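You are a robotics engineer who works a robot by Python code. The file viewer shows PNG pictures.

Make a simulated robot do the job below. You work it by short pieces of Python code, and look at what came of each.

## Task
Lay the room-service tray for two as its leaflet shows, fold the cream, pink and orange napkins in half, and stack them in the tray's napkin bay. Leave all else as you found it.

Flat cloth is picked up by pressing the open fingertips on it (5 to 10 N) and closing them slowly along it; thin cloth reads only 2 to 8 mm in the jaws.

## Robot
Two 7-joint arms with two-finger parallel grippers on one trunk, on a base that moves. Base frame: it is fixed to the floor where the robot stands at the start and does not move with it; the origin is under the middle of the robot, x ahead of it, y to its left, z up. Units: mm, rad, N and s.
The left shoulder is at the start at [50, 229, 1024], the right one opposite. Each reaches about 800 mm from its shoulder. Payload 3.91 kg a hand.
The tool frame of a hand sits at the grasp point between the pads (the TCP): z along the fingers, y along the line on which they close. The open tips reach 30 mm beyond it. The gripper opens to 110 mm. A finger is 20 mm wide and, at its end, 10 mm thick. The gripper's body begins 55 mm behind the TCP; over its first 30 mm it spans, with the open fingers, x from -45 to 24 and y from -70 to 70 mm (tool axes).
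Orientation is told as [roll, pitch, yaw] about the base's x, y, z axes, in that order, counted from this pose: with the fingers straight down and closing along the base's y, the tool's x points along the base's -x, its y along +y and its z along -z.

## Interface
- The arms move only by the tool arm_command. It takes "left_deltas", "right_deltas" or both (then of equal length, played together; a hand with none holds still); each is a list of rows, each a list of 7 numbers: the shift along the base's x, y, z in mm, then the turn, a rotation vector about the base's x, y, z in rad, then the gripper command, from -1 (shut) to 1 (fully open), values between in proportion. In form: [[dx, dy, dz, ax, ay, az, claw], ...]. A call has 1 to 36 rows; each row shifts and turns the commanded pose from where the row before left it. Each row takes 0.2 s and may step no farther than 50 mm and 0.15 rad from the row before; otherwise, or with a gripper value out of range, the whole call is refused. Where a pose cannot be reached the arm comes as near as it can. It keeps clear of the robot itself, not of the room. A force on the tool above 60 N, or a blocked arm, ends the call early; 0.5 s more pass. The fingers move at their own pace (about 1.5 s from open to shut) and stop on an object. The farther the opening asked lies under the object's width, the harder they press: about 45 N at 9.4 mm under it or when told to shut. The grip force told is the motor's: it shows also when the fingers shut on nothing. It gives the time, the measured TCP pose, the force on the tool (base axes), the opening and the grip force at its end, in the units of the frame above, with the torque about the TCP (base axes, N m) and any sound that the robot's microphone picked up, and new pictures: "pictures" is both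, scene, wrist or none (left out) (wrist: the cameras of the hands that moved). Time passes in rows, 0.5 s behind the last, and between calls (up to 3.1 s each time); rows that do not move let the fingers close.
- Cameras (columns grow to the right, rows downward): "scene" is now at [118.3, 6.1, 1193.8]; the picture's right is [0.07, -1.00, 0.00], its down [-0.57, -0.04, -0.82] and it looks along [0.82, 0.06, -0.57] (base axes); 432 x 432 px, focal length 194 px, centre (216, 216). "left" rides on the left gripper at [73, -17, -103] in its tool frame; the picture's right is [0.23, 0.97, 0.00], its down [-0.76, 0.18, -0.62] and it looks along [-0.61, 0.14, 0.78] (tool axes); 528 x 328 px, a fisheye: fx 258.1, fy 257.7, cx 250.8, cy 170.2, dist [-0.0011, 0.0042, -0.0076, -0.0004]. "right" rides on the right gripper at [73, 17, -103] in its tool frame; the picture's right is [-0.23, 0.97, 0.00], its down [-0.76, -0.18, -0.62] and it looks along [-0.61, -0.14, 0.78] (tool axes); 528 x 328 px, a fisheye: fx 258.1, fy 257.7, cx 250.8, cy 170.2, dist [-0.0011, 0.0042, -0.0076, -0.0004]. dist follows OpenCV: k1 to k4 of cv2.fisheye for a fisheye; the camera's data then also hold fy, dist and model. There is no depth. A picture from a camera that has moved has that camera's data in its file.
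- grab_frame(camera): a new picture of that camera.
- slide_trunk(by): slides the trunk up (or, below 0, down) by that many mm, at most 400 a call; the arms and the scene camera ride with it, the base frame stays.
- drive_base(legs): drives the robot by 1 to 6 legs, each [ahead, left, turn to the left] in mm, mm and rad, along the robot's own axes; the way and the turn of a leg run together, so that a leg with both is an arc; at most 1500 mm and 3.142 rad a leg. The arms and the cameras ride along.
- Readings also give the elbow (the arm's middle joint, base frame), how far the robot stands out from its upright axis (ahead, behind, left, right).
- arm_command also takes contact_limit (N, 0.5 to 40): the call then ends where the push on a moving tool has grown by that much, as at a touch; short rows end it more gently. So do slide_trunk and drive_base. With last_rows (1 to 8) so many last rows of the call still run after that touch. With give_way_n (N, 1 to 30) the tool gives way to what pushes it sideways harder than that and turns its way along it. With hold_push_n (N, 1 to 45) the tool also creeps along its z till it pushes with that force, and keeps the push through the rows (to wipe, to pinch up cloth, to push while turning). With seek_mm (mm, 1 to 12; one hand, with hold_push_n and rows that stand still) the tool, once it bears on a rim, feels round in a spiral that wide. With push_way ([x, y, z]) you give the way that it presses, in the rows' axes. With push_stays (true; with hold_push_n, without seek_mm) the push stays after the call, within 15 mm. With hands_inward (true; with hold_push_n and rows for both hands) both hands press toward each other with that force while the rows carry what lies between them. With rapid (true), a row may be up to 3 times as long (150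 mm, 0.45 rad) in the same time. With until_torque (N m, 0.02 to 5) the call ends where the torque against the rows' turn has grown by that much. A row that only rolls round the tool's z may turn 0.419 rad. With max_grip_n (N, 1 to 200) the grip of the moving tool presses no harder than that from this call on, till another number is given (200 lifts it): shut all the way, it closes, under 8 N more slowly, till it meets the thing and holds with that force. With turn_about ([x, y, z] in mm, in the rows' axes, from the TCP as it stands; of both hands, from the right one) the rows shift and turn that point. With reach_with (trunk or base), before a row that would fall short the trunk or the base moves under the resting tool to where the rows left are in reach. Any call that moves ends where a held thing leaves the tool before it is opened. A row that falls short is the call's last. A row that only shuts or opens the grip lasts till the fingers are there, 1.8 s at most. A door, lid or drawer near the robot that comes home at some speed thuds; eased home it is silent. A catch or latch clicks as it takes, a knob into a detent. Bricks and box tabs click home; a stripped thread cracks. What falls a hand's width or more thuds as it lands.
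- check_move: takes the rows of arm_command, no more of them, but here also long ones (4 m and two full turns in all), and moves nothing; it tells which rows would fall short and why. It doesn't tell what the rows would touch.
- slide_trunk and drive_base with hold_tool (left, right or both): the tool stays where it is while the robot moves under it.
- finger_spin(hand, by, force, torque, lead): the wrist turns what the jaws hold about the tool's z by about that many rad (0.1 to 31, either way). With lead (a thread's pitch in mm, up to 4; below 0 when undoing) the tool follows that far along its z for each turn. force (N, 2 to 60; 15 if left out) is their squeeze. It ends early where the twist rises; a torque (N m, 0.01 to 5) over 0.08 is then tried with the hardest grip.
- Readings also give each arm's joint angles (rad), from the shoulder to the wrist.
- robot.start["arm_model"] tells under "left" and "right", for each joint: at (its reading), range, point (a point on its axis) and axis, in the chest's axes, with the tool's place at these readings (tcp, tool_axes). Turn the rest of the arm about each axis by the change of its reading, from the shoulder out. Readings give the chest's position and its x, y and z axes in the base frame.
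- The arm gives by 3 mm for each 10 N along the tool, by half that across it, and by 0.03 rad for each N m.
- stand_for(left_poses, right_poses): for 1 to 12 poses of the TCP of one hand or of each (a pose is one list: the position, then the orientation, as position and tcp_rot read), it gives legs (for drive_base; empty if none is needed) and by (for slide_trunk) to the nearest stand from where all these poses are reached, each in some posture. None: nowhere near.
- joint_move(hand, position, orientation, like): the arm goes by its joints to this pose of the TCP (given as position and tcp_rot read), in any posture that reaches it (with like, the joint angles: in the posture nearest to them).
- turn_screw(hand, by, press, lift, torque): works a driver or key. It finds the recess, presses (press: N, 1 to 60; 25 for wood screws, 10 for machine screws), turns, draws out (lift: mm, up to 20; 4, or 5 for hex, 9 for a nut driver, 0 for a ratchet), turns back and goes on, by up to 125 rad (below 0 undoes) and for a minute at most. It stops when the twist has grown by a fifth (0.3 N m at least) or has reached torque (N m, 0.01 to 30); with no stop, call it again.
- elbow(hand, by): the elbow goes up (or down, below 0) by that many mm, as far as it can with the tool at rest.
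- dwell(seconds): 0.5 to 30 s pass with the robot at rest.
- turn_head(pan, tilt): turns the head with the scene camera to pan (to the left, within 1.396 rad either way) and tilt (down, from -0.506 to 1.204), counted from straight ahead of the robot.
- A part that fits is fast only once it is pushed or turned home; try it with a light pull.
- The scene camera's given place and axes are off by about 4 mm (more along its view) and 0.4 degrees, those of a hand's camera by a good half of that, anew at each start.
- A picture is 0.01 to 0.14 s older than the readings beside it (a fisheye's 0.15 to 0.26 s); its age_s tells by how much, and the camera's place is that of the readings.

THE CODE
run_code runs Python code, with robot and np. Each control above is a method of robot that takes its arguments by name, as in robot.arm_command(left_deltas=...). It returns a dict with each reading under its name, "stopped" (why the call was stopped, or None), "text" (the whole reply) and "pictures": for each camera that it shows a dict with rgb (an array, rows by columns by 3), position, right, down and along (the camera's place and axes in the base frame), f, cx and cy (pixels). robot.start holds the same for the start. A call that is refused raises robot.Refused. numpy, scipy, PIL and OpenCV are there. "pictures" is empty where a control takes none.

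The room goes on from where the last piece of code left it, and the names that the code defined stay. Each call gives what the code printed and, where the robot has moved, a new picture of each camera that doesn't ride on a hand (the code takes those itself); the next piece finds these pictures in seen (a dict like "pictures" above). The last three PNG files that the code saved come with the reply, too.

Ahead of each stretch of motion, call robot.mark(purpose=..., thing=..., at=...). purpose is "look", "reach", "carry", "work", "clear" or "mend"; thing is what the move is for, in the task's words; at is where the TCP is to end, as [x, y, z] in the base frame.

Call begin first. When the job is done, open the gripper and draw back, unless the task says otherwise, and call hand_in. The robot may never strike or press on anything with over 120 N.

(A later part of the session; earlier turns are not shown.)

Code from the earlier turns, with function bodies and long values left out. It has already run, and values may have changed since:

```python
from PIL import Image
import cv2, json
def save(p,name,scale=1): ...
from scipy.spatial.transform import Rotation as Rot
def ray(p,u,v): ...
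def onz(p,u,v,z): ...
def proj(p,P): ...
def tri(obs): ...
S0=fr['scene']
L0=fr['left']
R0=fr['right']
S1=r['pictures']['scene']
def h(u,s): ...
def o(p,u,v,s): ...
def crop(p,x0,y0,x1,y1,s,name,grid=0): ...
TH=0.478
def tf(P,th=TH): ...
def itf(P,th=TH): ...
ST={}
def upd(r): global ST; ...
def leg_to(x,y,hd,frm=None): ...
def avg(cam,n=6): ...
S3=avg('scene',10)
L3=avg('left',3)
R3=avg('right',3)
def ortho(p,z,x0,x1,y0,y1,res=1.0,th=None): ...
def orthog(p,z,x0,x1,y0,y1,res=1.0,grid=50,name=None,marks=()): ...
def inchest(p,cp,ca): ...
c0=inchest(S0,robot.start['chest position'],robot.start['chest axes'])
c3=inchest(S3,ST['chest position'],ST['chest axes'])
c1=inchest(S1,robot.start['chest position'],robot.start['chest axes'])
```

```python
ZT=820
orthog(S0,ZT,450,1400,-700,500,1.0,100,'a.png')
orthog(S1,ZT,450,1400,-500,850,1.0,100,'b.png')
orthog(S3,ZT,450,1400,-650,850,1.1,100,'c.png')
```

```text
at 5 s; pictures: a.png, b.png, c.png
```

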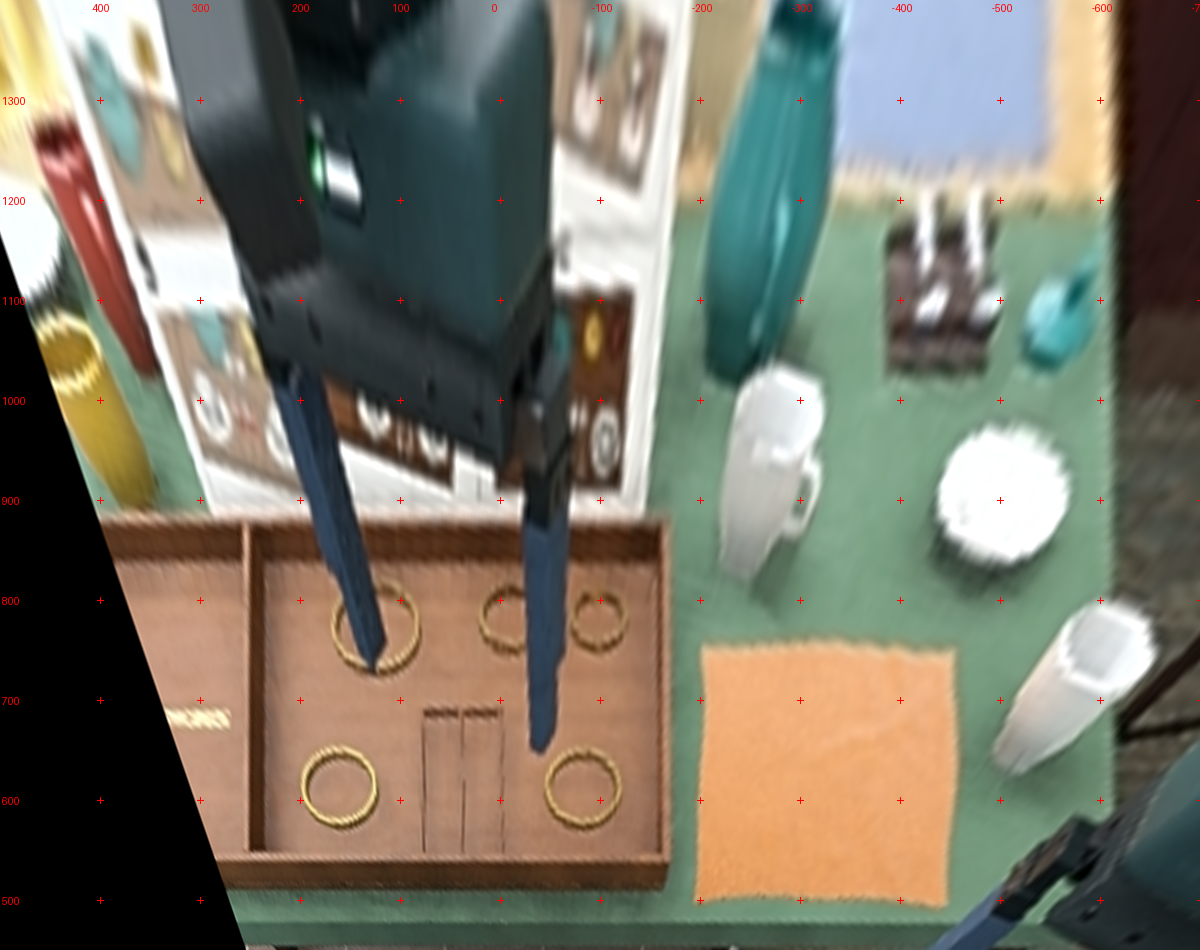

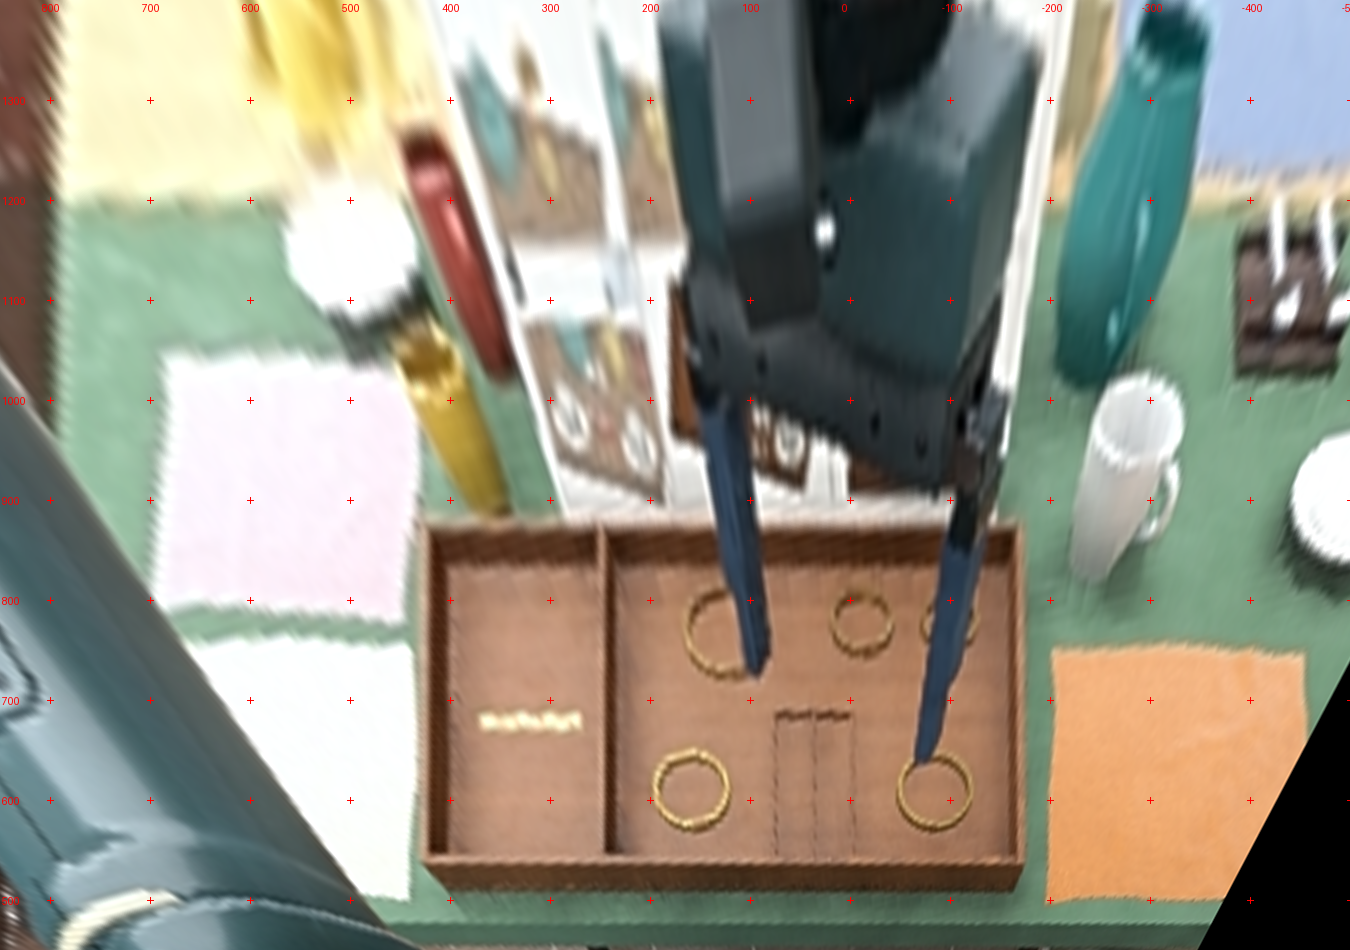

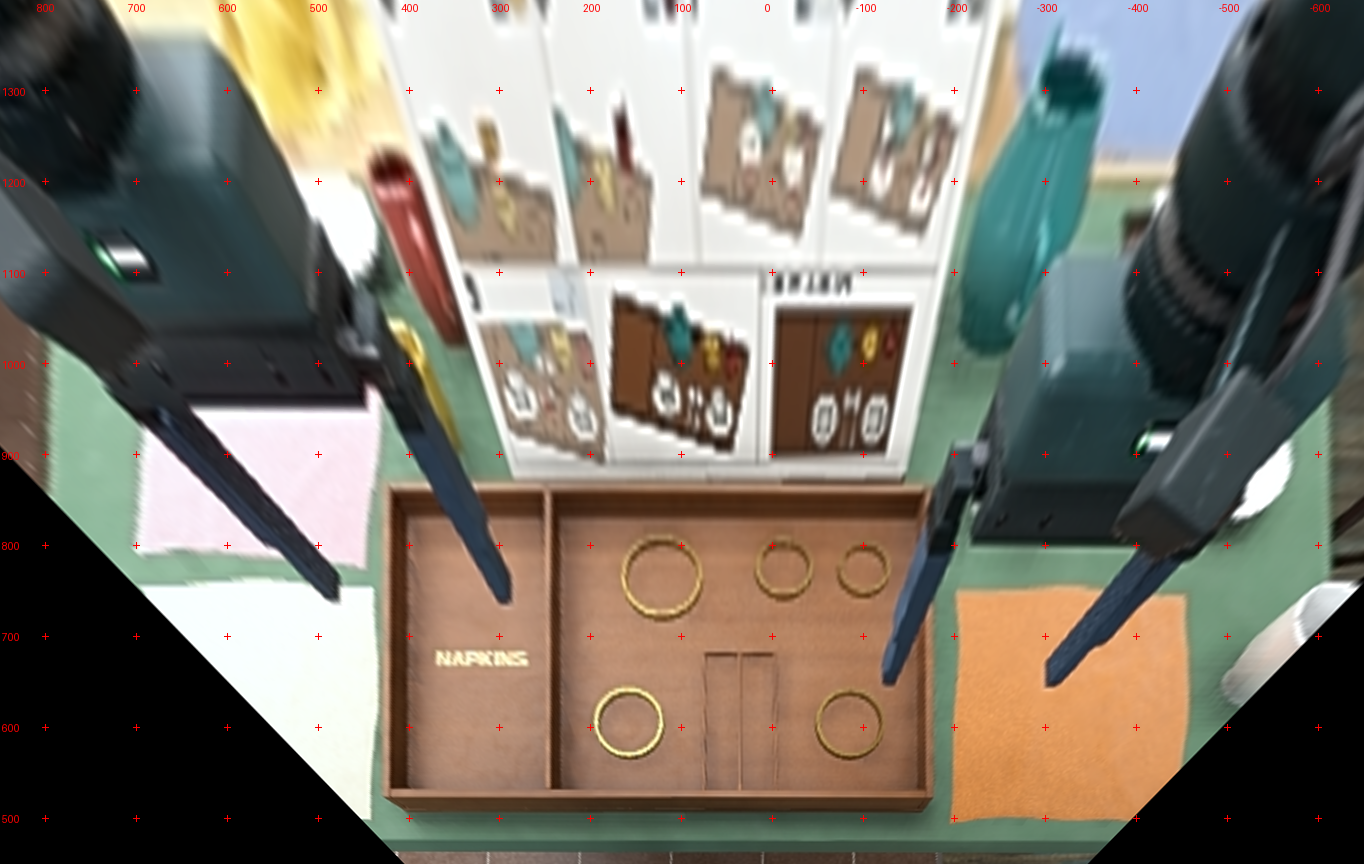

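```python
RB=np.diag([-1.,1,-1])
def Rz(a): return Rot.from_euler('z',a).as_matrix()
def Ry(a): return Rot.from_euler('y',a).as_matrix()
def Rx(a): return Rot.from_euler('x',a).as_matrix()
def ori(yaw=0,tilt=0,roll=0,spin=0):
    "table-frame tool axes; tilt>0: fingers point forward (along yaw); spin about tool z (ccw seen from above)"
    return Rz(yaw)@Ry(-tilt)@Rx(roll)@Rz(spin)@RB
def pose(hand):
    p=tf(np.array(ST[hand+'_position'])); R=Rz(-TH)@Rot.from_euler('xyz',ST[hand+'_tcp_rot']).as_matrix()@RB
    return p,R
def rpy(R): return [float(v) for v in Rot.from_matrix(Rz(TH)@R@RB).as_euler('xyz')]
def base_pose(p,R): return [float(v) for v in itf(p)]+rpy(R)
def G(mm): return float(np.clip(mm/55.-1,-1,1))
GR={'left':1.0,'right':1.0}
def dense(p0,R0,g0,wps,rad=40):
    P=[np.array(p0,float)];Rs=[R0];gs=[g0]
    for w in wps:
        P.append(np.array(w[0],float) if w[0] is not None else P[-1]); Rs.append(w[1] if len(w)>1 and w[1] is not None else Rs[-1]); gs.append(w[2] if len(w)>2 and w[2] is not None else gs[-1])
    n=len(P)-1; N=60
    ts=np.linspace(0,n,n*N+1); out=[];outR=[];outg=[]
    def lin(t):
        i=min(int(t),n-1); return P[i]+(P[i+1]-P[i])*(t-i)
    L=[np.linalg.norm(P[i+1]-P[i]) for i in range(n)]
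    rads=rad if hasattr(rad,'__len__') else [rad]*n
    for t in ts:
        i=min(int(t),n-1); f=t-i; q=lin(t)
        k=int(round(t))
        if 0<k<n and L[k-1]>1e-6 and L[k]>1e-6 and rads[k-1]>0:
            a=min(0.5,rads[k-1]/L[k-1]); b=min(0.5,rads[k-1]/L[k])
            if k-a<t<k+b:
                s=0.5*(t-k+a)/a if t<k else 0.5+0.5*(t-k)/b
                q=(1-s)**2*lin(k-a)+2*s*(1-s)*P[k]+s*s*lin(k+b)
        out.append(q)
        outR.append(Rot.from_rotvec(Rot.from_matrix(Rs[i+1]@Rs[i].T).as_rotvec()*f).as_matrix()@Rs[i]); outg.append(gs[i]+(gs[i+1]-gs[i])*f)
    return np.array(out),np.array(outR),np.array(outg)
def cost(D,v,w):
    P,R,g=D
    dp=np.linalg.norm(np.diff(P,axis=0),axis=1); da=Rot.from_matrix(np.einsum('nij,nkj->nik',R[1:],R[:-1])).magnitude()
    return np.r_[0,np.cumsum(np.maximum(np.maximum(dp/v,da/w),np.abs(np.diff(g))/0.35)+1e-9)]
def profile(n,ramp=2.0):
    t=np.arange(n)+0.5; s=np.minimum(1,np.minimum(t/ramp,(n-t)/ramp)); c=np.r_[0,np.cumsum(s)]
    return c/c[-1],c[-1]
def nrows(total,ramp=2.0):
    n=1
    while profile(n,ramp)[1]<total: n+=1
    return n
def sample(D,c,n,ramp=2.0):
    P,R,g=D; fr_,_=profile(n,ramp); idx=np.interp(fr_*c[-1],c,np.arange(len(c)))
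    ps=[];Rs=[];gs=[]
    for x in idx:
        i=min(int(x),len(c)-2); f=x-i
        ps.append(P[i]+(P[i+1]-P[i])*f); gs.append(g[i]+(g[i+1]-g[i])*f)
        Rs.append(Rot.from_rotvec(Rot.from_matrix(R[i+1]@R[i].T).as_rotvec()*f).as_matrix()@R[i])
    rows=[]
    for k in range(n):
        d=itf(ps[k+1]-ps[k]); a=itf(Rot.from_matrix(Rs[k+1]@Rs[k].T).as_rotvec())
        rows.append([float(x) for x in d]+[float(x) for x in a]+[float(np.clip(gs[k+1],-1,1))])
    return rows
def plan(left=None,right=None,v=42,w=0.13,rad=40,start=None):
    Ds={}
    for hnd,wps in(('left',left),('right',right)):
        if wps:
            p,R=pose(hnd) if not(start and hnd in start) else start[hnd]
            D=dense(p,R,GR[hnd],wps,rad); Ds[hnd]=(D,cost(D,v,w))
    n=max(nrows(c[-1]) for D,c in Ds.values())
    return {hnd+'_deltas':sample(D,c,n) for hnd,(D,c) in Ds.items()}
def chk(left=None,right=None,**k):
    rows=plan(left,right,**k); n=len(list(rows.values())[0])
    if n>36: rows=plan(left,right,**{**k,'v':k.get('v',42)*n/32,'w':k.get('w',0.13)*n/32})
    r=robot.check_move(**rows); return n,r['text']
def status(hands=('left','right')):
    for hnd in hands:
        p,R=pose(hnd); e=Rot.from_matrix(R@RB).as_euler('xyz')
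        print(hnd,'p',p,'rpy',[round(float(x),3) for x in e],'F',tf(np.array(ST[hnd+'_contact_force'])),'T',[round(float(x),2) for x in tf(np.array(ST[hnd+'_wrist_torque']))],'w',ST[hnd+'_grip_width'],'gf',ST[hnd+'_grasp_force'],'q',[round(x,2) for x in ST[hnd+'_joint angles']],'elb',tf(np.array(ST[hnd+'_elbow'])))
    X,Y,H=ST['robot x, y, heading']; print('base',tf([X,Y,0])[:2],round(H-TH,3),'chest',tf(np.array(ST['chest position'])),'t',ST['time_s'],'stopped',ST['stopped'])
KNOWN=('time_s','left_','right_','trunk travel','robot x','stands out','chest ','head pan')
def extra(r):
    for l in r['text'].split('\n'):
        if l.strip() and not l.startswith(KNOWN): print('  >>',l)
def run(rows,**kw):
    n=len(list(rows.values())[0]); r=None
    k=int(np.ceil(n/36)); sz=int(np.ceil(n/k))
    for i in range(0,n,sz):
        part={a:b[i:i+sz] for a,b in rows.items()}
        r=upd(robot.arm_command(**part,**kw)); extra(r)
        for a,b in part.items(): GR[a.split('_')[0]]=b[-1][6]
        if r['stopped']: print('STOPPED',r['stopped']); break
    return r
def go(left=None,right=None,v=42,w=0.13,rad=40,**kw):
    rows=plan(left,right,v,w,rad); r=run(rows,**kw); status([h_ for h_,x in(('left',left),('right',right)) if x]); return r
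def mark(purpose,thing,p): robot.mark(purpose=purpose,thing=thing,at=[float(x) for x in itf(np.array(p,float))])
def T(p):
    "camera record in table frame"
    q=dict(p)
    for k in('position','right','down','along'): q[k]=tf(np.array(p[k],float))
    return q
status()
X,res=tri([(S0,146.7,113.5),(S3,262.6,146),(S1,314,130)]); print('leaf top right',tf(X),res)
print(chk(right=[([600,-20,1010],ori(0.15,0.7))]))
```

```text
left p [578.6 264.8 980.1] rpy [-0.009, 0.005, -0.001] F [ 0.1 -0.   0.3] T [0.01, 0.02, 0.0] w 110.1 gf 0.1 q [2.1, 0.9, -1.77, 1.83, 1.95, -1.69, 0.92] elb [ 385.3  491.7 1125. ]
right p [ 534.7 -137.4  968.8] rpy [0.002, 0.005, -0.014] F [-0.3 -0.1  0.1] T [0.0, -0.04, 0.0] w 110.1 gf 0.1 q [1.95, 0.81, -1.56, 1.99, -1.21, 1.72, -1.92] elb [ 413.6 -408.  1108. ]
base [155.1  36.9] -0.005 chest [ 152.9   32.1 1024.1] t 4.9 stopped None
leaf top right [1020.4 -141.2 1087.2] [array([-0.3, -0.3]), array([-0.3,  0. ]), array([0.5, 0.3])]
(8, 'every row is in reach')
at 5 s; pictures: scene
```

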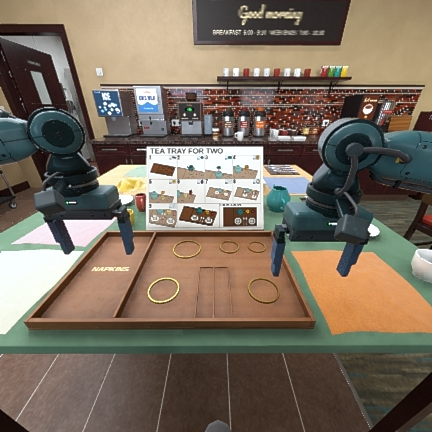

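```python
cx_,cy_=tf(np.array(ST['chest position']))[:2]
for z in [850,750]:
    rows={'right_deltas':[]}
    p,R=pose('right')
    R1=ori(np.pi/2,1.0)
    p1=np.array([cx_+330,cy_,z])
    rows['right_deltas'].append(list(map(float,itf(p1-p)))+list(map(float,itf(Rot.from_matrix(R1@R.T).as_rotvec())))+[1])
    for i in range(26): rows['right_deltas'].append(list(map(float,itf([-10,0,0])))+[0,0,0,1])
    r=robot.check_move(**rows); print(z,r['text'])
```

```text
850 right hand would fall short: row 9, 10, 11, 12, 13, 14, 15, 16, 17, 18, 19, 20, 21, 22, 23, 24, 25, 26, 27 (row 9: joint 4 at its end (1 is at the shoulder); short by 3.0 mm and 0.0 rad; no clear posture reaches the last pose from here; it does with the base -200.0 mm ahead and 0.0 to the left; with reach_with the robot looks for a place from which the rows are in reach)
750 right hand would fall short: row 17, 18, 19, 20, 21, 22, 23, 24, 25, 26, 27 (row 17: joint 4 at its end (1 is at the shoulder); short by 11.0 mm and 0.0 rad; no clear posture reaches the last pose from here; it does with the base -141.0 mm ahead and 141.0 to the left; with reach_with the robot looks for a place from which the rows are in reach)
at 5 s; pictures: scene
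```

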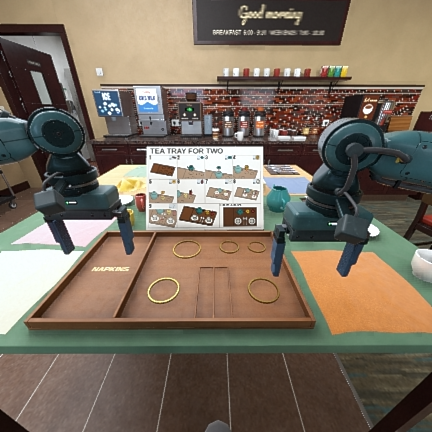

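```python
for z in [870,820,770,700,600]:
    rows={'right_deltas':[]}
    p,R=pose('right')
    R1=ori(2.3,1.2)
    p1=np.array([cx_+300,cy_,z])
    rows['right_deltas'].append(list(map(float,itf(p1-p)))+list(map(float,itf(Rot.from_matrix(R1@R.T).as_rotvec())))+[-1])
    for i in range(30): rows['right_deltas'].append(list(map(float,itf([-10,0,0])))+[0,0,0,-1])
    r=robot.check_move(**rows); t=r['text']; print(z,t[t.find('('):t.find('(')+170])
```

```text
870 (row 1: joint 7 at its end (1 is at the shoulder); short by 92.0 mm and 1.065 rad; no clear posture reaches the last pose from here; it does with the base -200.0 mm ahead
820 (row 1: joint 7 at its end (1 is at the shoulder); short by 111.0 mm and 1.134 rad; no clear posture reaches the last pose from here; it does with the base -200.0 mm ahea
770 (row 1: joint 7 at its end (1 is at the shoulder); short by 133.0 mm and 1.187 rad; no clear posture reaches the last pose from here; it does with the base -200.0 mm ahea
700 (row 1: joint 7 at its end (1 is at the shoulder); short by 167.0 mm and 1.239 rad; no clear posture reaches the last pose from here; it does with the base -200.0 mm ahea
600 (row 1: joint 7 at its end (1 is at the shoulder); short by 218.0 mm and 1.292 rad; no clear posture reaches the last pose from here; it does with the base 300.0 mm ahead
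at 5 s; pictures: scene
```

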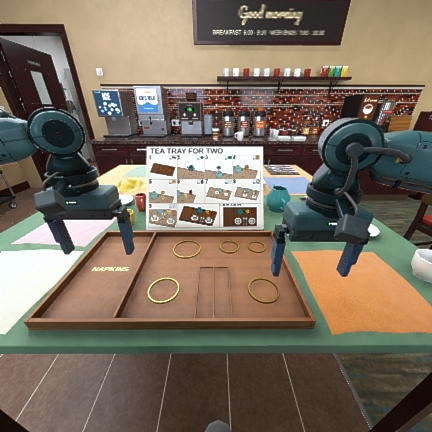

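```python
AM=robot.start['arm_model']
def fk(hand,q):
    m=AM[hand]; Rr=np.eye(3); t=np.zeros(3); pts=[];axs=[]
    for i in range(7):
        a=np.array(m['axis'][i]); a=a/np.linalg.norm(a); p=np.array(m['point'][i])
        pts.append(Rr@p+t); axs.append(Rr@a)
        Ri=Rot.from_rotvec(a*(q[i]-m['at'][i])).as_matrix()
        t=Rr@(p-Ri@p)+t; Rr=Rr@Ri
    return Rr@np.array(m['tcp'])+t, Rr@np.array(m['tool_axes']).T, np.array(pts), np.array(axs)
for hnd in AM:
    p,R,pts,axs=fk(hnd,[0]*7); print(hnd,p,np.round(R,2).tolist(),pts.round().tolist(),np.round(axs,2).tolist())
for z in [870,820,770,700,600]:
    rows={'right_deltas':[]}
    p,R=pose('right')
    R1=ori(2.2,1.2,0,-np.pi)
    p1=np.array([cx_+300,cy_,z])
    Rm=ori(0,0,0,-1.0)
    rows['right_deltas'].append([0,0,0]+list(map(float,itf(Rot.from_matrix(Rm@R.T).as_rotvec())))+[-1])
    rows['right_deltas'].append(list(map(float,itf(p1-p)))+list(map(float,itf(Rot.from_matrix(R1@Rm.T).as_rotvec())))+[-1])
    for i in range(30): rows['right_deltas'].append(list(map(float,itf([-10,0,0])))+[0,0,0,-1])
    r=robot.check_move(**rows); t=r['text']; print(z,t[t.find('('):t.find('(')+170])
```

```text
left [  50.1  229.1 -800. ] [[-1.0, 0.0, 0.0], [0.0, 1.0, 0.0], [-0.0, 0.0, -1.0]] [[50.0, 165.0, 0.0], [50.0, 229.0, 0.0], [50.0, 229.0, -93.0], [70.0, 229.0, -310.0], [50.0, 229.0, -406.0], [50.0, 229.0, -610.0], [50.0, 229.0, -665.0]] [[0.0, -1.0, 0.0], [1.0, 0.0, -0.0], [-0.0, -0.0, 1.0], [-0.0, -1.0, -0.0], [-0.0, -0.0, 1.0], [-0.0, -1.0, -0.0], [-0.0, -0.0, 1.0]]
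right [  49.9 -228.9 -800. ] [[-1.0, -0.0, 0.0], [-0.0, 1.0, 0.0], [-0.0, 0.0, -1.0]] [[50.0, -165.0, 0.0], [50.0, -229.0, 0.0], [50.0, -229.0, -93.0], [70.0, -229.0, -310.0], [50.0, -229.0, -406.0], [50.0, -229.0, -610.0], [50.0, -229.0, -665.0]] [[0.0, -1.0, 0.0], [-1.0, 0.0, -0.0], [-0.0, 0.0, -1.0], [0.0, -1.0, -0.0], [0.0, 0.0, -1.0], [0.0, -1.0, -0.0], [0.0, 0.0, -1.0]]
870 (row 13: the arm would meet the robot's body; short by 11.0 mm and 0.0 rad; no clear posture reaches the last pose from here; it does with the base -200.0 mm ahead and 0.
820 (row 15: the arm would meet the robot's body; short by 9.0 mm and 0.0 rad; no clear posture reaches the last pose from here; it does with the base -200.0 mm ahead and 0.0
770 (row 15: the arm would meet the robot's body; short by 8.0 mm and 0.0 rad; no clear posture reaches the last pose from here; it does with the base -200.0 mm ahead and 0.0
700 (row 15: the arm would meet the robot's body; short by 8.0 mm and 0.0 rad; no clear posture reaches the last pose from here; it does with the base -200.0 mm ahead and 0.0
600 (row 10: the arm would meet the robot's body; short by 13.0 mm and 0.0 rad; no clear posture reaches the last pose from here; it does with the base 300.0 mm ahead and 0.0
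at 5 s; pictures: scene
```

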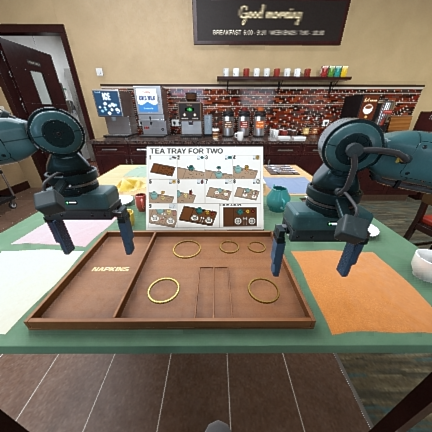

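```python
wp=[([750,10,1003],ori(0.15,0.88))]
print(chk(right=wp))
mark('look','the leaflet',wp[0][0])
r=go(right=wp)
R4=avg('right',6)
Image.fromarray(R4['rgb'][::-1,::-1]).resize((1584,984),Image.BICUBIC).save('r.png')
def planeview(p,O,U,V,w,h_,res):
    a=np.arange(0,w,res); b=np.arange(0,h_,res); A,B=np.meshgrid(a,b)
    P=np.array(O)+A[...,None]*np.array(U)+B[...,None]*np.array(V)
    uv=proj(T(p),P).astype(np.float32); return cv2.remap(p['rgb'],uv[...,0],uv[...,1],cv2.INTER_CUBIC)
V=np.array([-160,0,-262.]);V/=np.linalg.norm(V)
Image.fromarray(planeview(R4,[1025,290,1095],[0,-1,0],V,445,325,0.3)).save('a.png')
```

```text
(9, 'every row is in reach')
  >> right joints allow a turn about the tool's z of: [5.411, -1.222]
right p [ 749.8   10.  1003. ] rpy [-0.005, -0.876, 0.15] F [-0.3 -0.3  0.1] T [-0.02, -0.06, -0.02] w 110.1 gf 0.0 q [1.89, 0.35, -1.66, 1.59, -2.08, 1.21, -1.92] elb [ 484.5 -286.  1113.9]
base [155.1  36.9] -0.005 chest [ 152.9   32.1 1023.6] t 7.3 stopped None
at 7 s; pictures: scene, r.png, a.png
```

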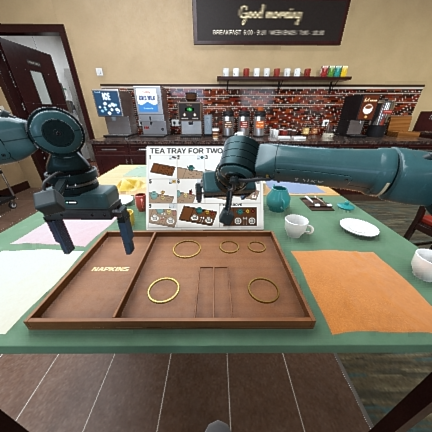

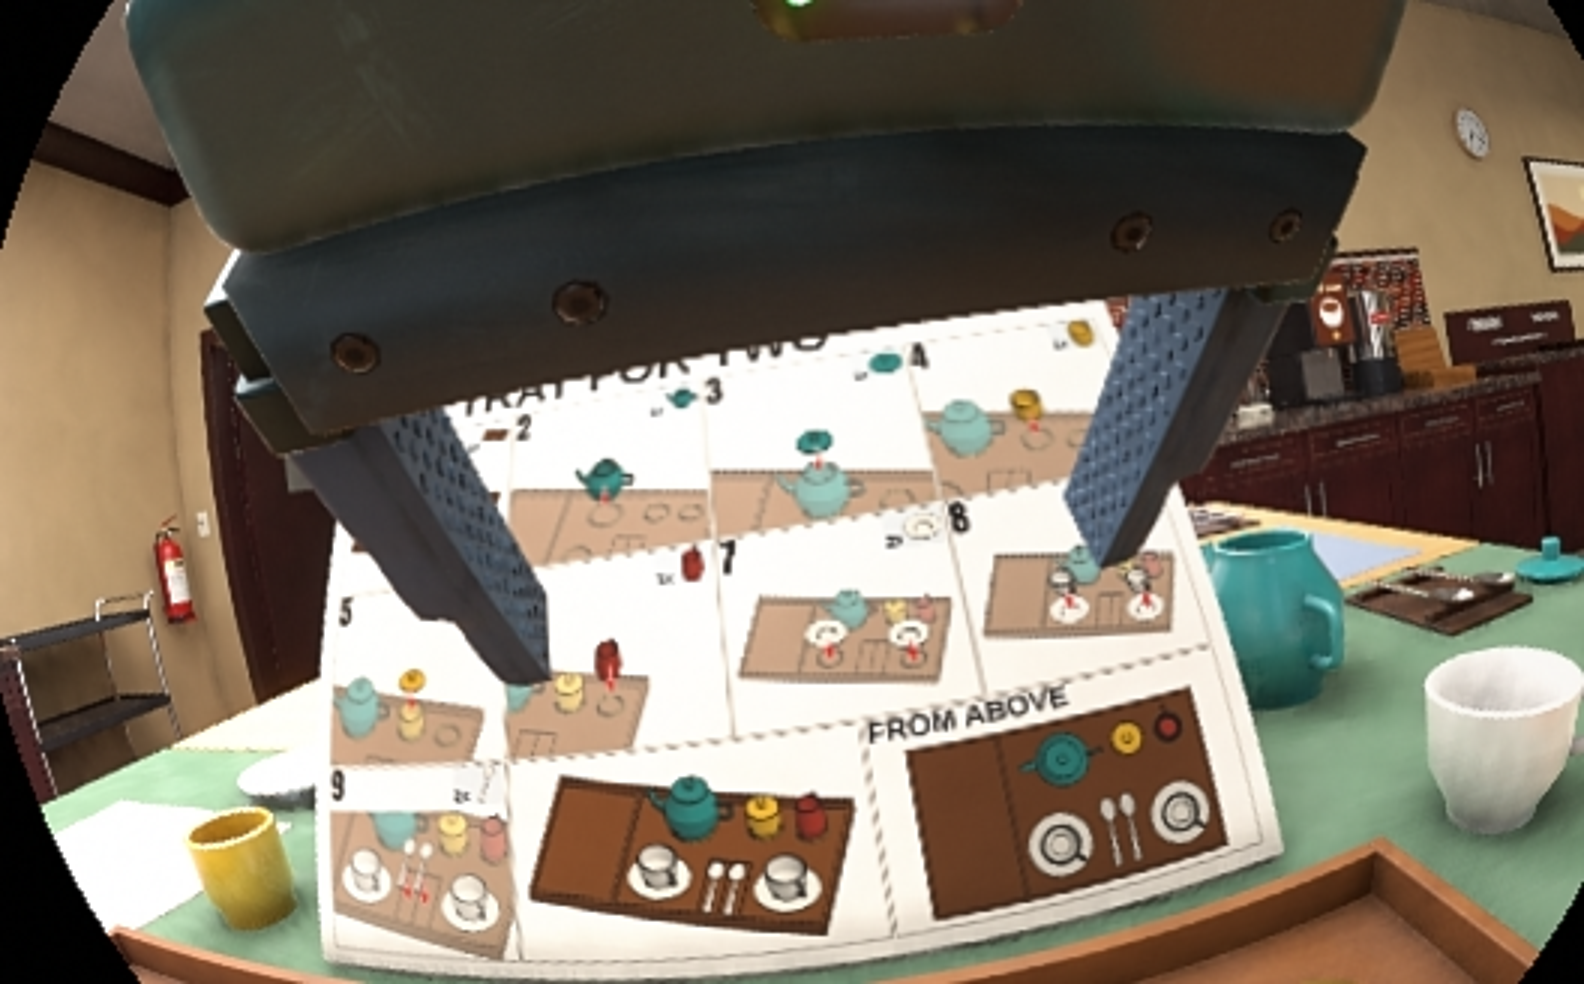

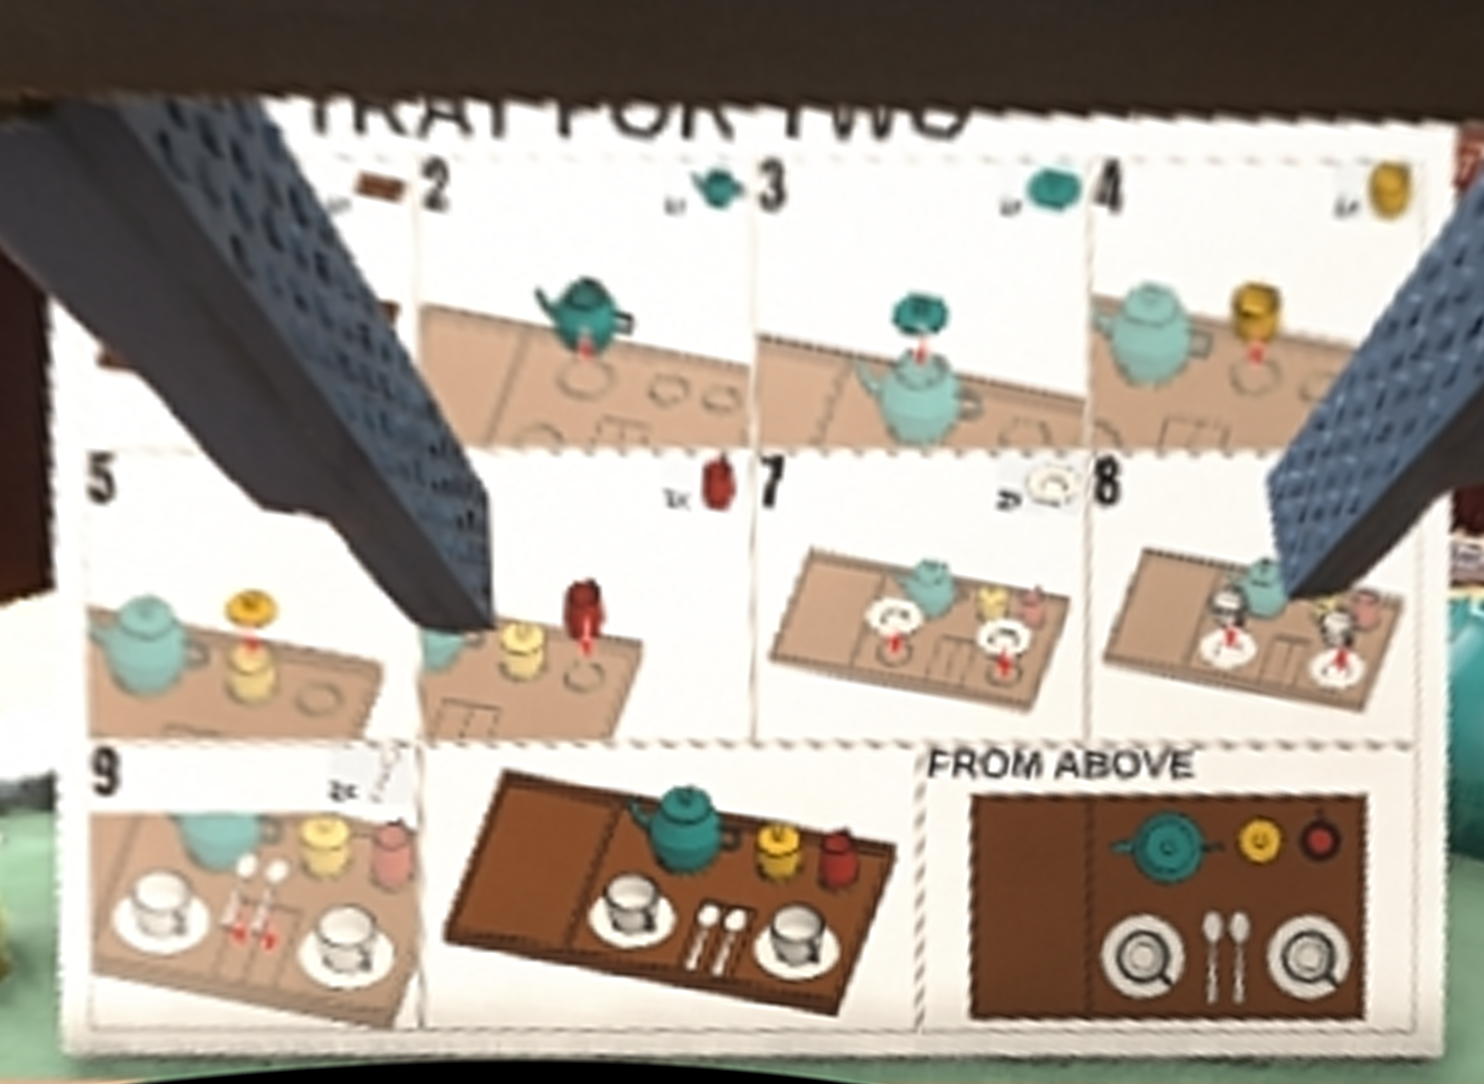

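```python
R4=avg('right',16); S4=avg('scene',10)
O=np.array([1025,290,1095.])
Image.fromarray(planeview(R4,O+[0,-125,0]+V*220,[0,-1,0],V,305,100,0.2)).save('a.png')
Image.fromarray(planeview(R4,O+[0,-280,0]+V*228,[0,-1,0],V,140,88,0.1)).save('b.png')
crop(S4,255,175,432,290,8,'c.png',10)
```

```text
at 7 s; pictures: a.png, b.png, c.png
```

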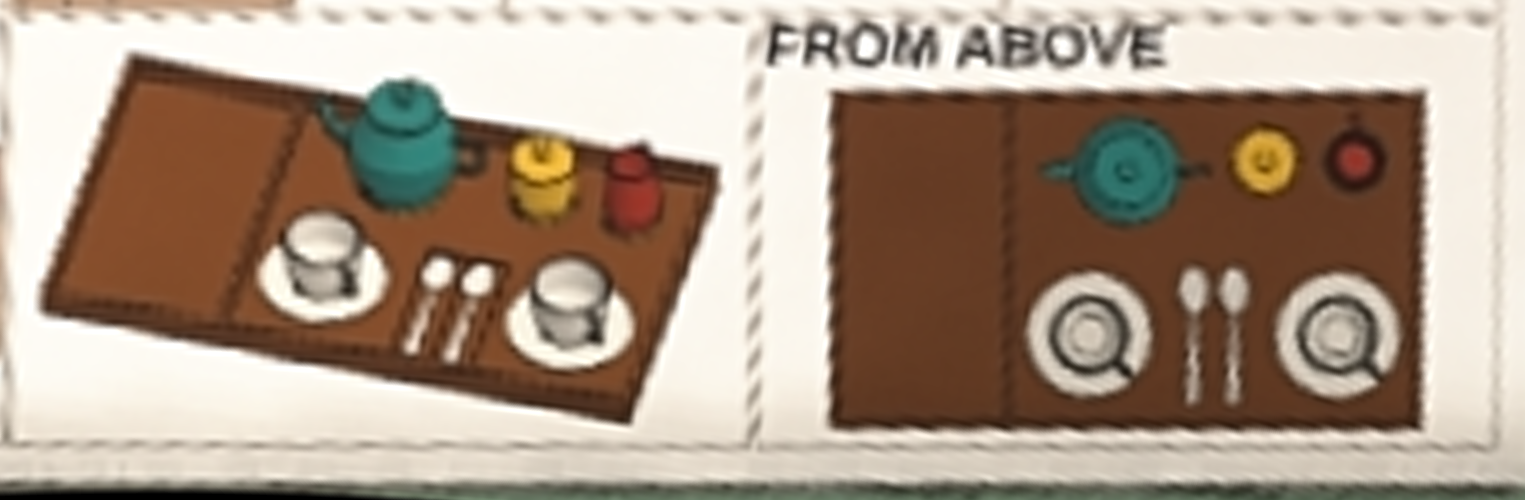

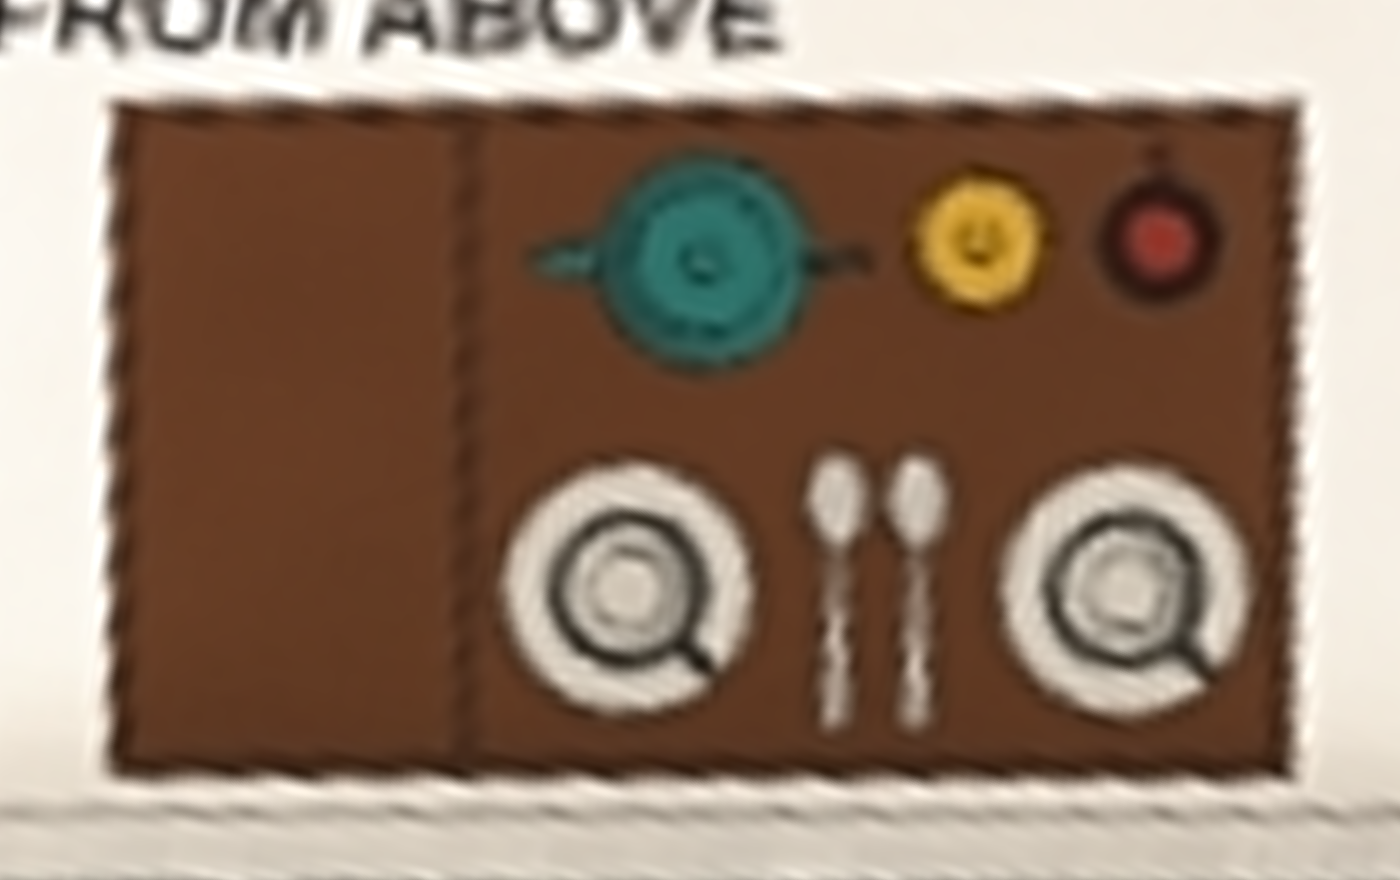

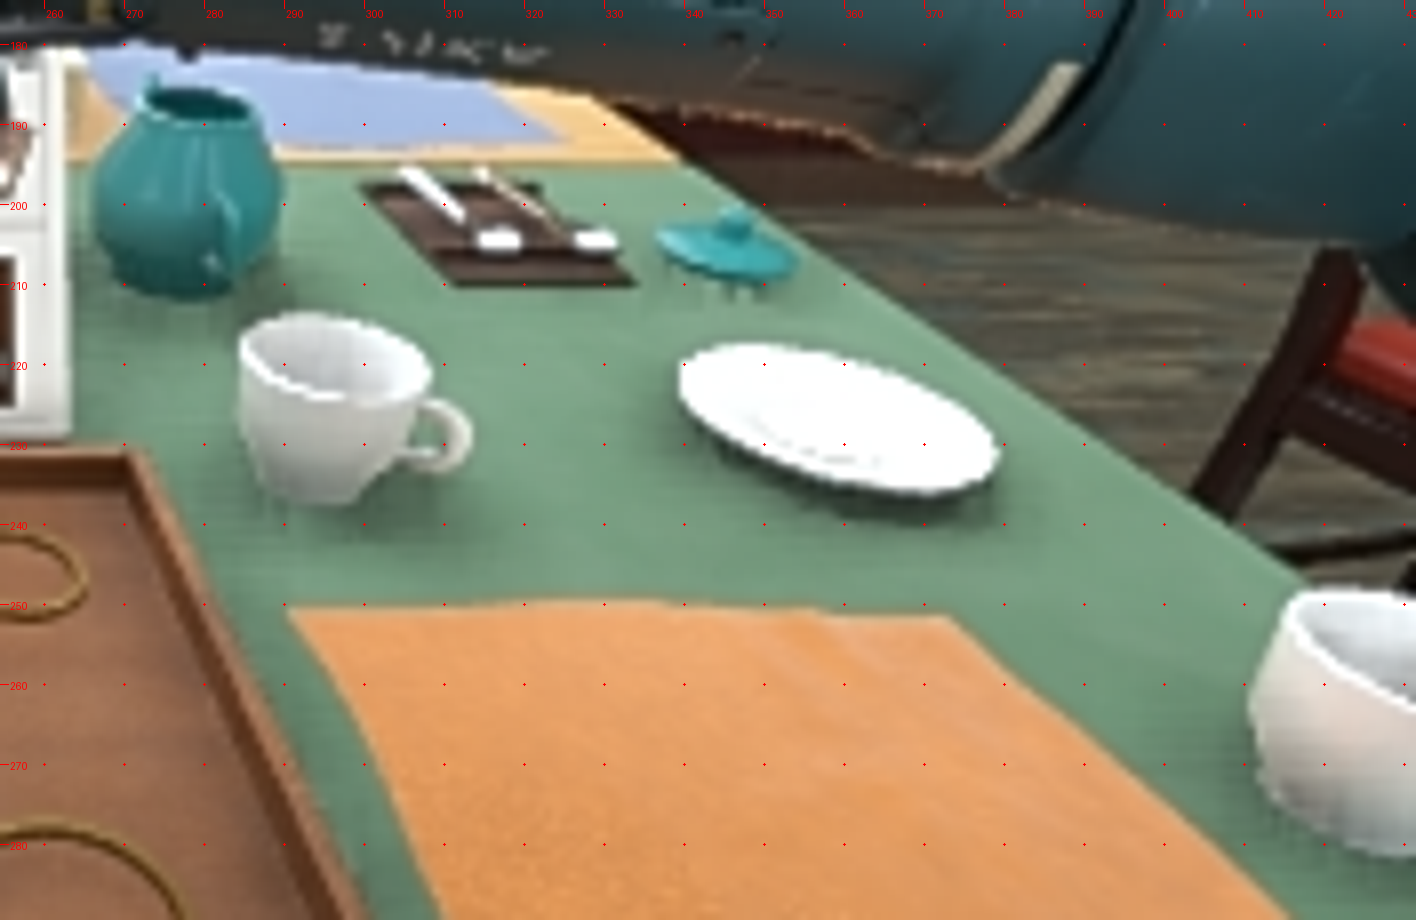

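```python
import re
def rowto(pa,Ra,pb,Rb,g): return list(map(float,itf(np.array(pb)-pa)))+list(map(float,itf(Rot.from_matrix(Rb@Ra.T).as_rotvec())))+[g]
for ang in [0,0.4,0.8,1.2,1.57]:
  for z in [820,700]:
    p,R=pose('left'); d=np.array([np.cos(ang),np.sin(ang),0]); c=np.array([cx_,cy_,z if ang<0.5 else z-0])
    R1=ori(ang+np.pi,0.5,0,np.pi) if ang<0.5 else ori(ang+np.pi,0.5,0,np.pi)
    p1=c+d*330
    rows=[rowto(p,R,p1,R1,-1)]+[list(map(float,itf(-10*d)))+[0,0,0,-1] for i in range(30)]
    t=robot.check_move(left_deltas=rows)['text']; m=re.search(r'\(row (\d+): ([^;]*); short by ([\d.]+)',t)
    print(ang,z,(330-10*(int(m.group(1))-1)+float(m.group(3)),m.group(1),m.group(2)) if m else t)
crop(S1,165,150,225,200,16,'a.png',10)
crop(S4,105,165,165,225,16,'b.png',10)
crop(S0,140,125,240,175,12,'c.png',10)
```

```text
0 820 (369.0, '1', 'the arm would meet the other arm')
0 700 (141.0, '21', "the arm would meet the robot's body")
0.4 820 (180.0, '17', "the arm would meet the robot's body")
0.4 700 (164.0, '18', "the arm would meet the robot's body")
0.8 820 (296.0, '5', 'joint 4 at its end (1 is at the shoulder)')
0.8 700 (217.0, '13', 'joint 4 at its end (1 is at the shoulder)')
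1.2 820 (434.0, '1', 'joint 4 at its end (1 is at the shoulder)')
1.2 700 (300.0, '5', 'joint 4 at its end (1 is at the shoulder)')
1.57 820 (578.0, '1', 'joint 4 at its end (1 is at the shoulder)')
1.57 700 (621.0, '1', 'joint 4 at its end (1 is at the shoulder)')
at 7 s; pictures: scene, a.png, b.png, c.png
```

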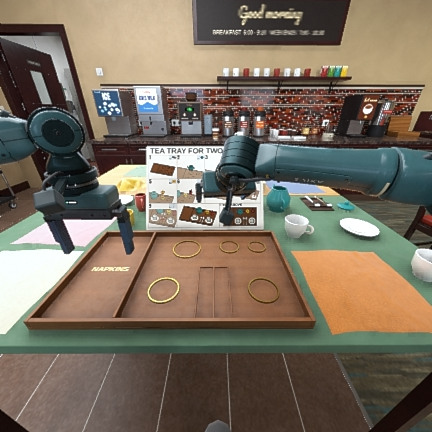

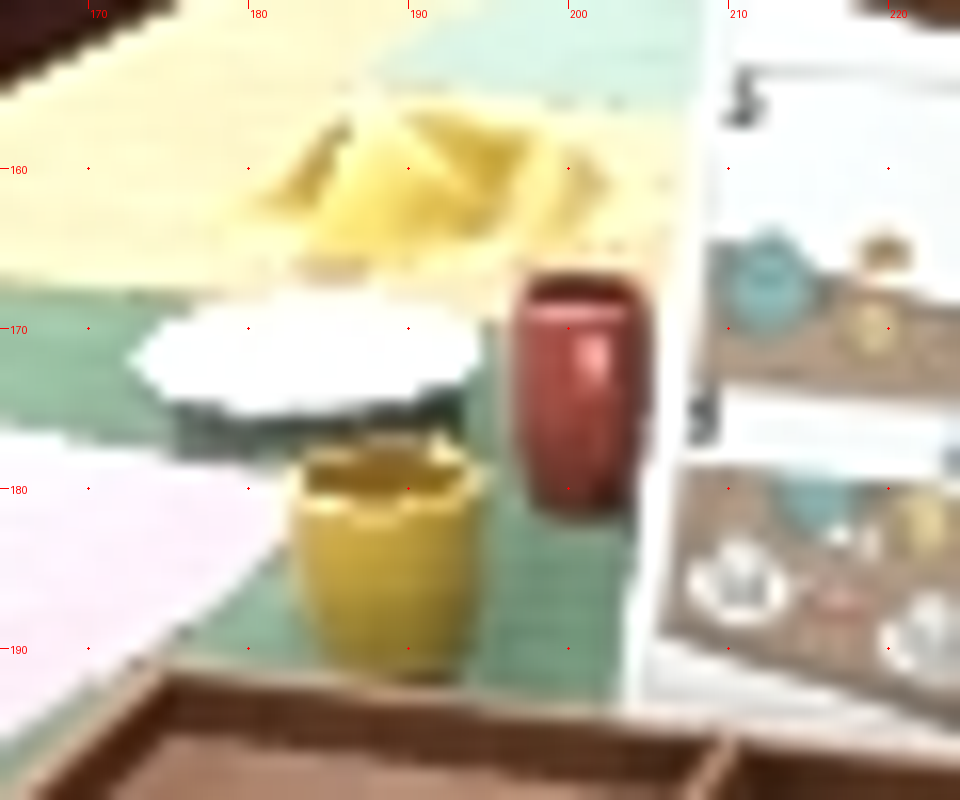

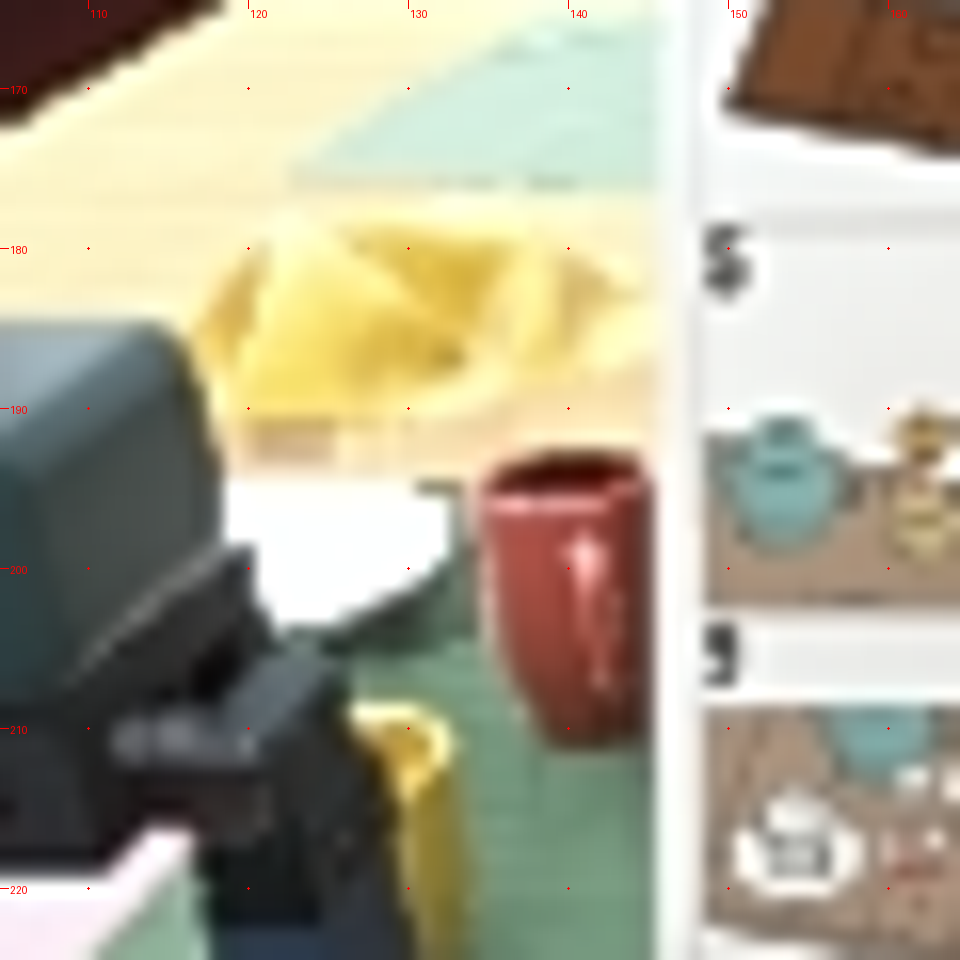

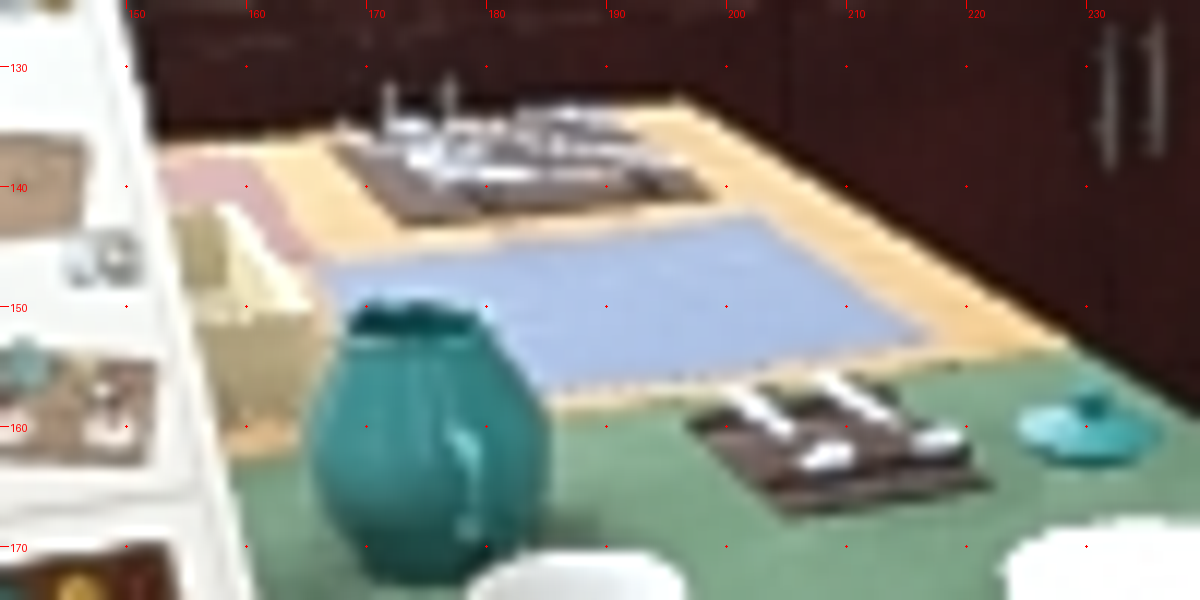

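```python
def probe(ang,z,R1,r0=330):
    p,R=pose('left'); d=np.array([np.cos(ang),np.sin(ang),0]); c=np.array([cx_,cy_,z])
    p1=c+d*r0; pm=np.array([cx_+330,cy_+330,z-50])
    Rm=Rot.from_rotvec(Rot.from_matrix(R1@R.T).as_rotvec()*0.6).as_matrix()@R
    rows=[rowto(p,R,pm,Rm,-1),rowto(pm,Rm,p1,R1,-1)]+[list(map(float,itf(-10*d)))+[0,0,0,-1] for i in range(28)]
    t=robot.check_move(left_deltas=rows)['text']; m=re.search(r'\(row (\d+): ([^;]*); short by ([\d.]+)',t)
    return (r0-10*(int(m.group(1))-2)+float(m.group(3)),int(m.group(1)),m.group(2)) if m else t
for ang,yw,tl,sp in [(0.7,np.pi+0.3,1.0,np.pi),(0.7,-2.0,1.0,np.pi/2),(0.7,-1.6,1.2,0),(0.7,-2.2,0.9,0),(1.1,np.pi,1.2,np.pi),(1.1,-2.5,1.0,0),(1.1,-1.6,1.4,0),(1.57,-1.57,1.3,0),(1.57,-1.0,1.3,0),(1.57,0,1.4,0)]:
    for z in [800,740]:
        print(ang,round(yw,2),tl,round(sp,2),z,probe(ang,z,ori(yw,tl,0,sp),280))
```

```text
0.7 3.44 1.0 3.14 800 (189.0, 12, "the arm would meet the robot's body")
0.7 3.44 1.0 3.14 740 (189.0, 12, "the arm would meet the robot's body")
0.7 -2.0 1.0 1.57 800 (218.0, 9, 'joint 4 at its end (1 is at the shoulder)')
0.7 -2.0 1.0 1.57 740 (182.0, 13, "the arm would meet the robot's body")
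0.7 -1.6 1.2 0 800 (232.0, 8, 'joint 4 at its end (1 is at the shoulder)')
0.7 -1.6 1.2 0 740 (230.0, 8, "the arm would meet the robot's body")
0.7 -2.2 0.9 0 800 (229.0, 8, "the arm would meet the robot's body")
0.7 -2.2 0.9 0 740 (229.0, 8, "the arm would meet the robot's body")
1.1 3.14 1.2 3.14 800 (259.0, 5, "the arm would meet the robot's body")
1.1 3.14 1.2 3.14 740 (260.0, 5, "the arm would meet the robot's body")
1.1 -2.5 1.0 0 800 (225.0, 8, 'joint 4 at its end (1 is at the shoulder)')
1.1 -2.5 1.0 0 740 (214.0, 9, "the arm would meet the robot's body")
1.1 -1.6 1.4 0 800 (217.0, 9, "the arm would meet the robot's body")
1.1 -1.6 1.4 0 740 (231.0, 8, 'joint 3, 5 at its end (1 is at the shoulder)')
1.57 -1.57 1.3 0 800 (198.0, 11, "the arm would meet the robot's body")
1.57 -1.57 1.3 0 740 (208.0, 10, 'joint 3, 7 at its end (1 is at the shoulder)')
1.57 -1.0 1.3 0 800 (277.0, 3, 'joint 2, 3, 5 at its end (1 is at the shoulder)')
1.57 -1.0 1.3 0 740 (374.0, 2, 'joint 2, 3 at its end (1 is at the shoulder)')
1.57 0 1.4 0 800 (379.0, 1, 'joint 4 at its end (1 is at the shoulder)')
1.57 0 1.4 0 740 (240.0, 7, "the arm would meet the robot's body")
at 7 s; pictures: scene
```

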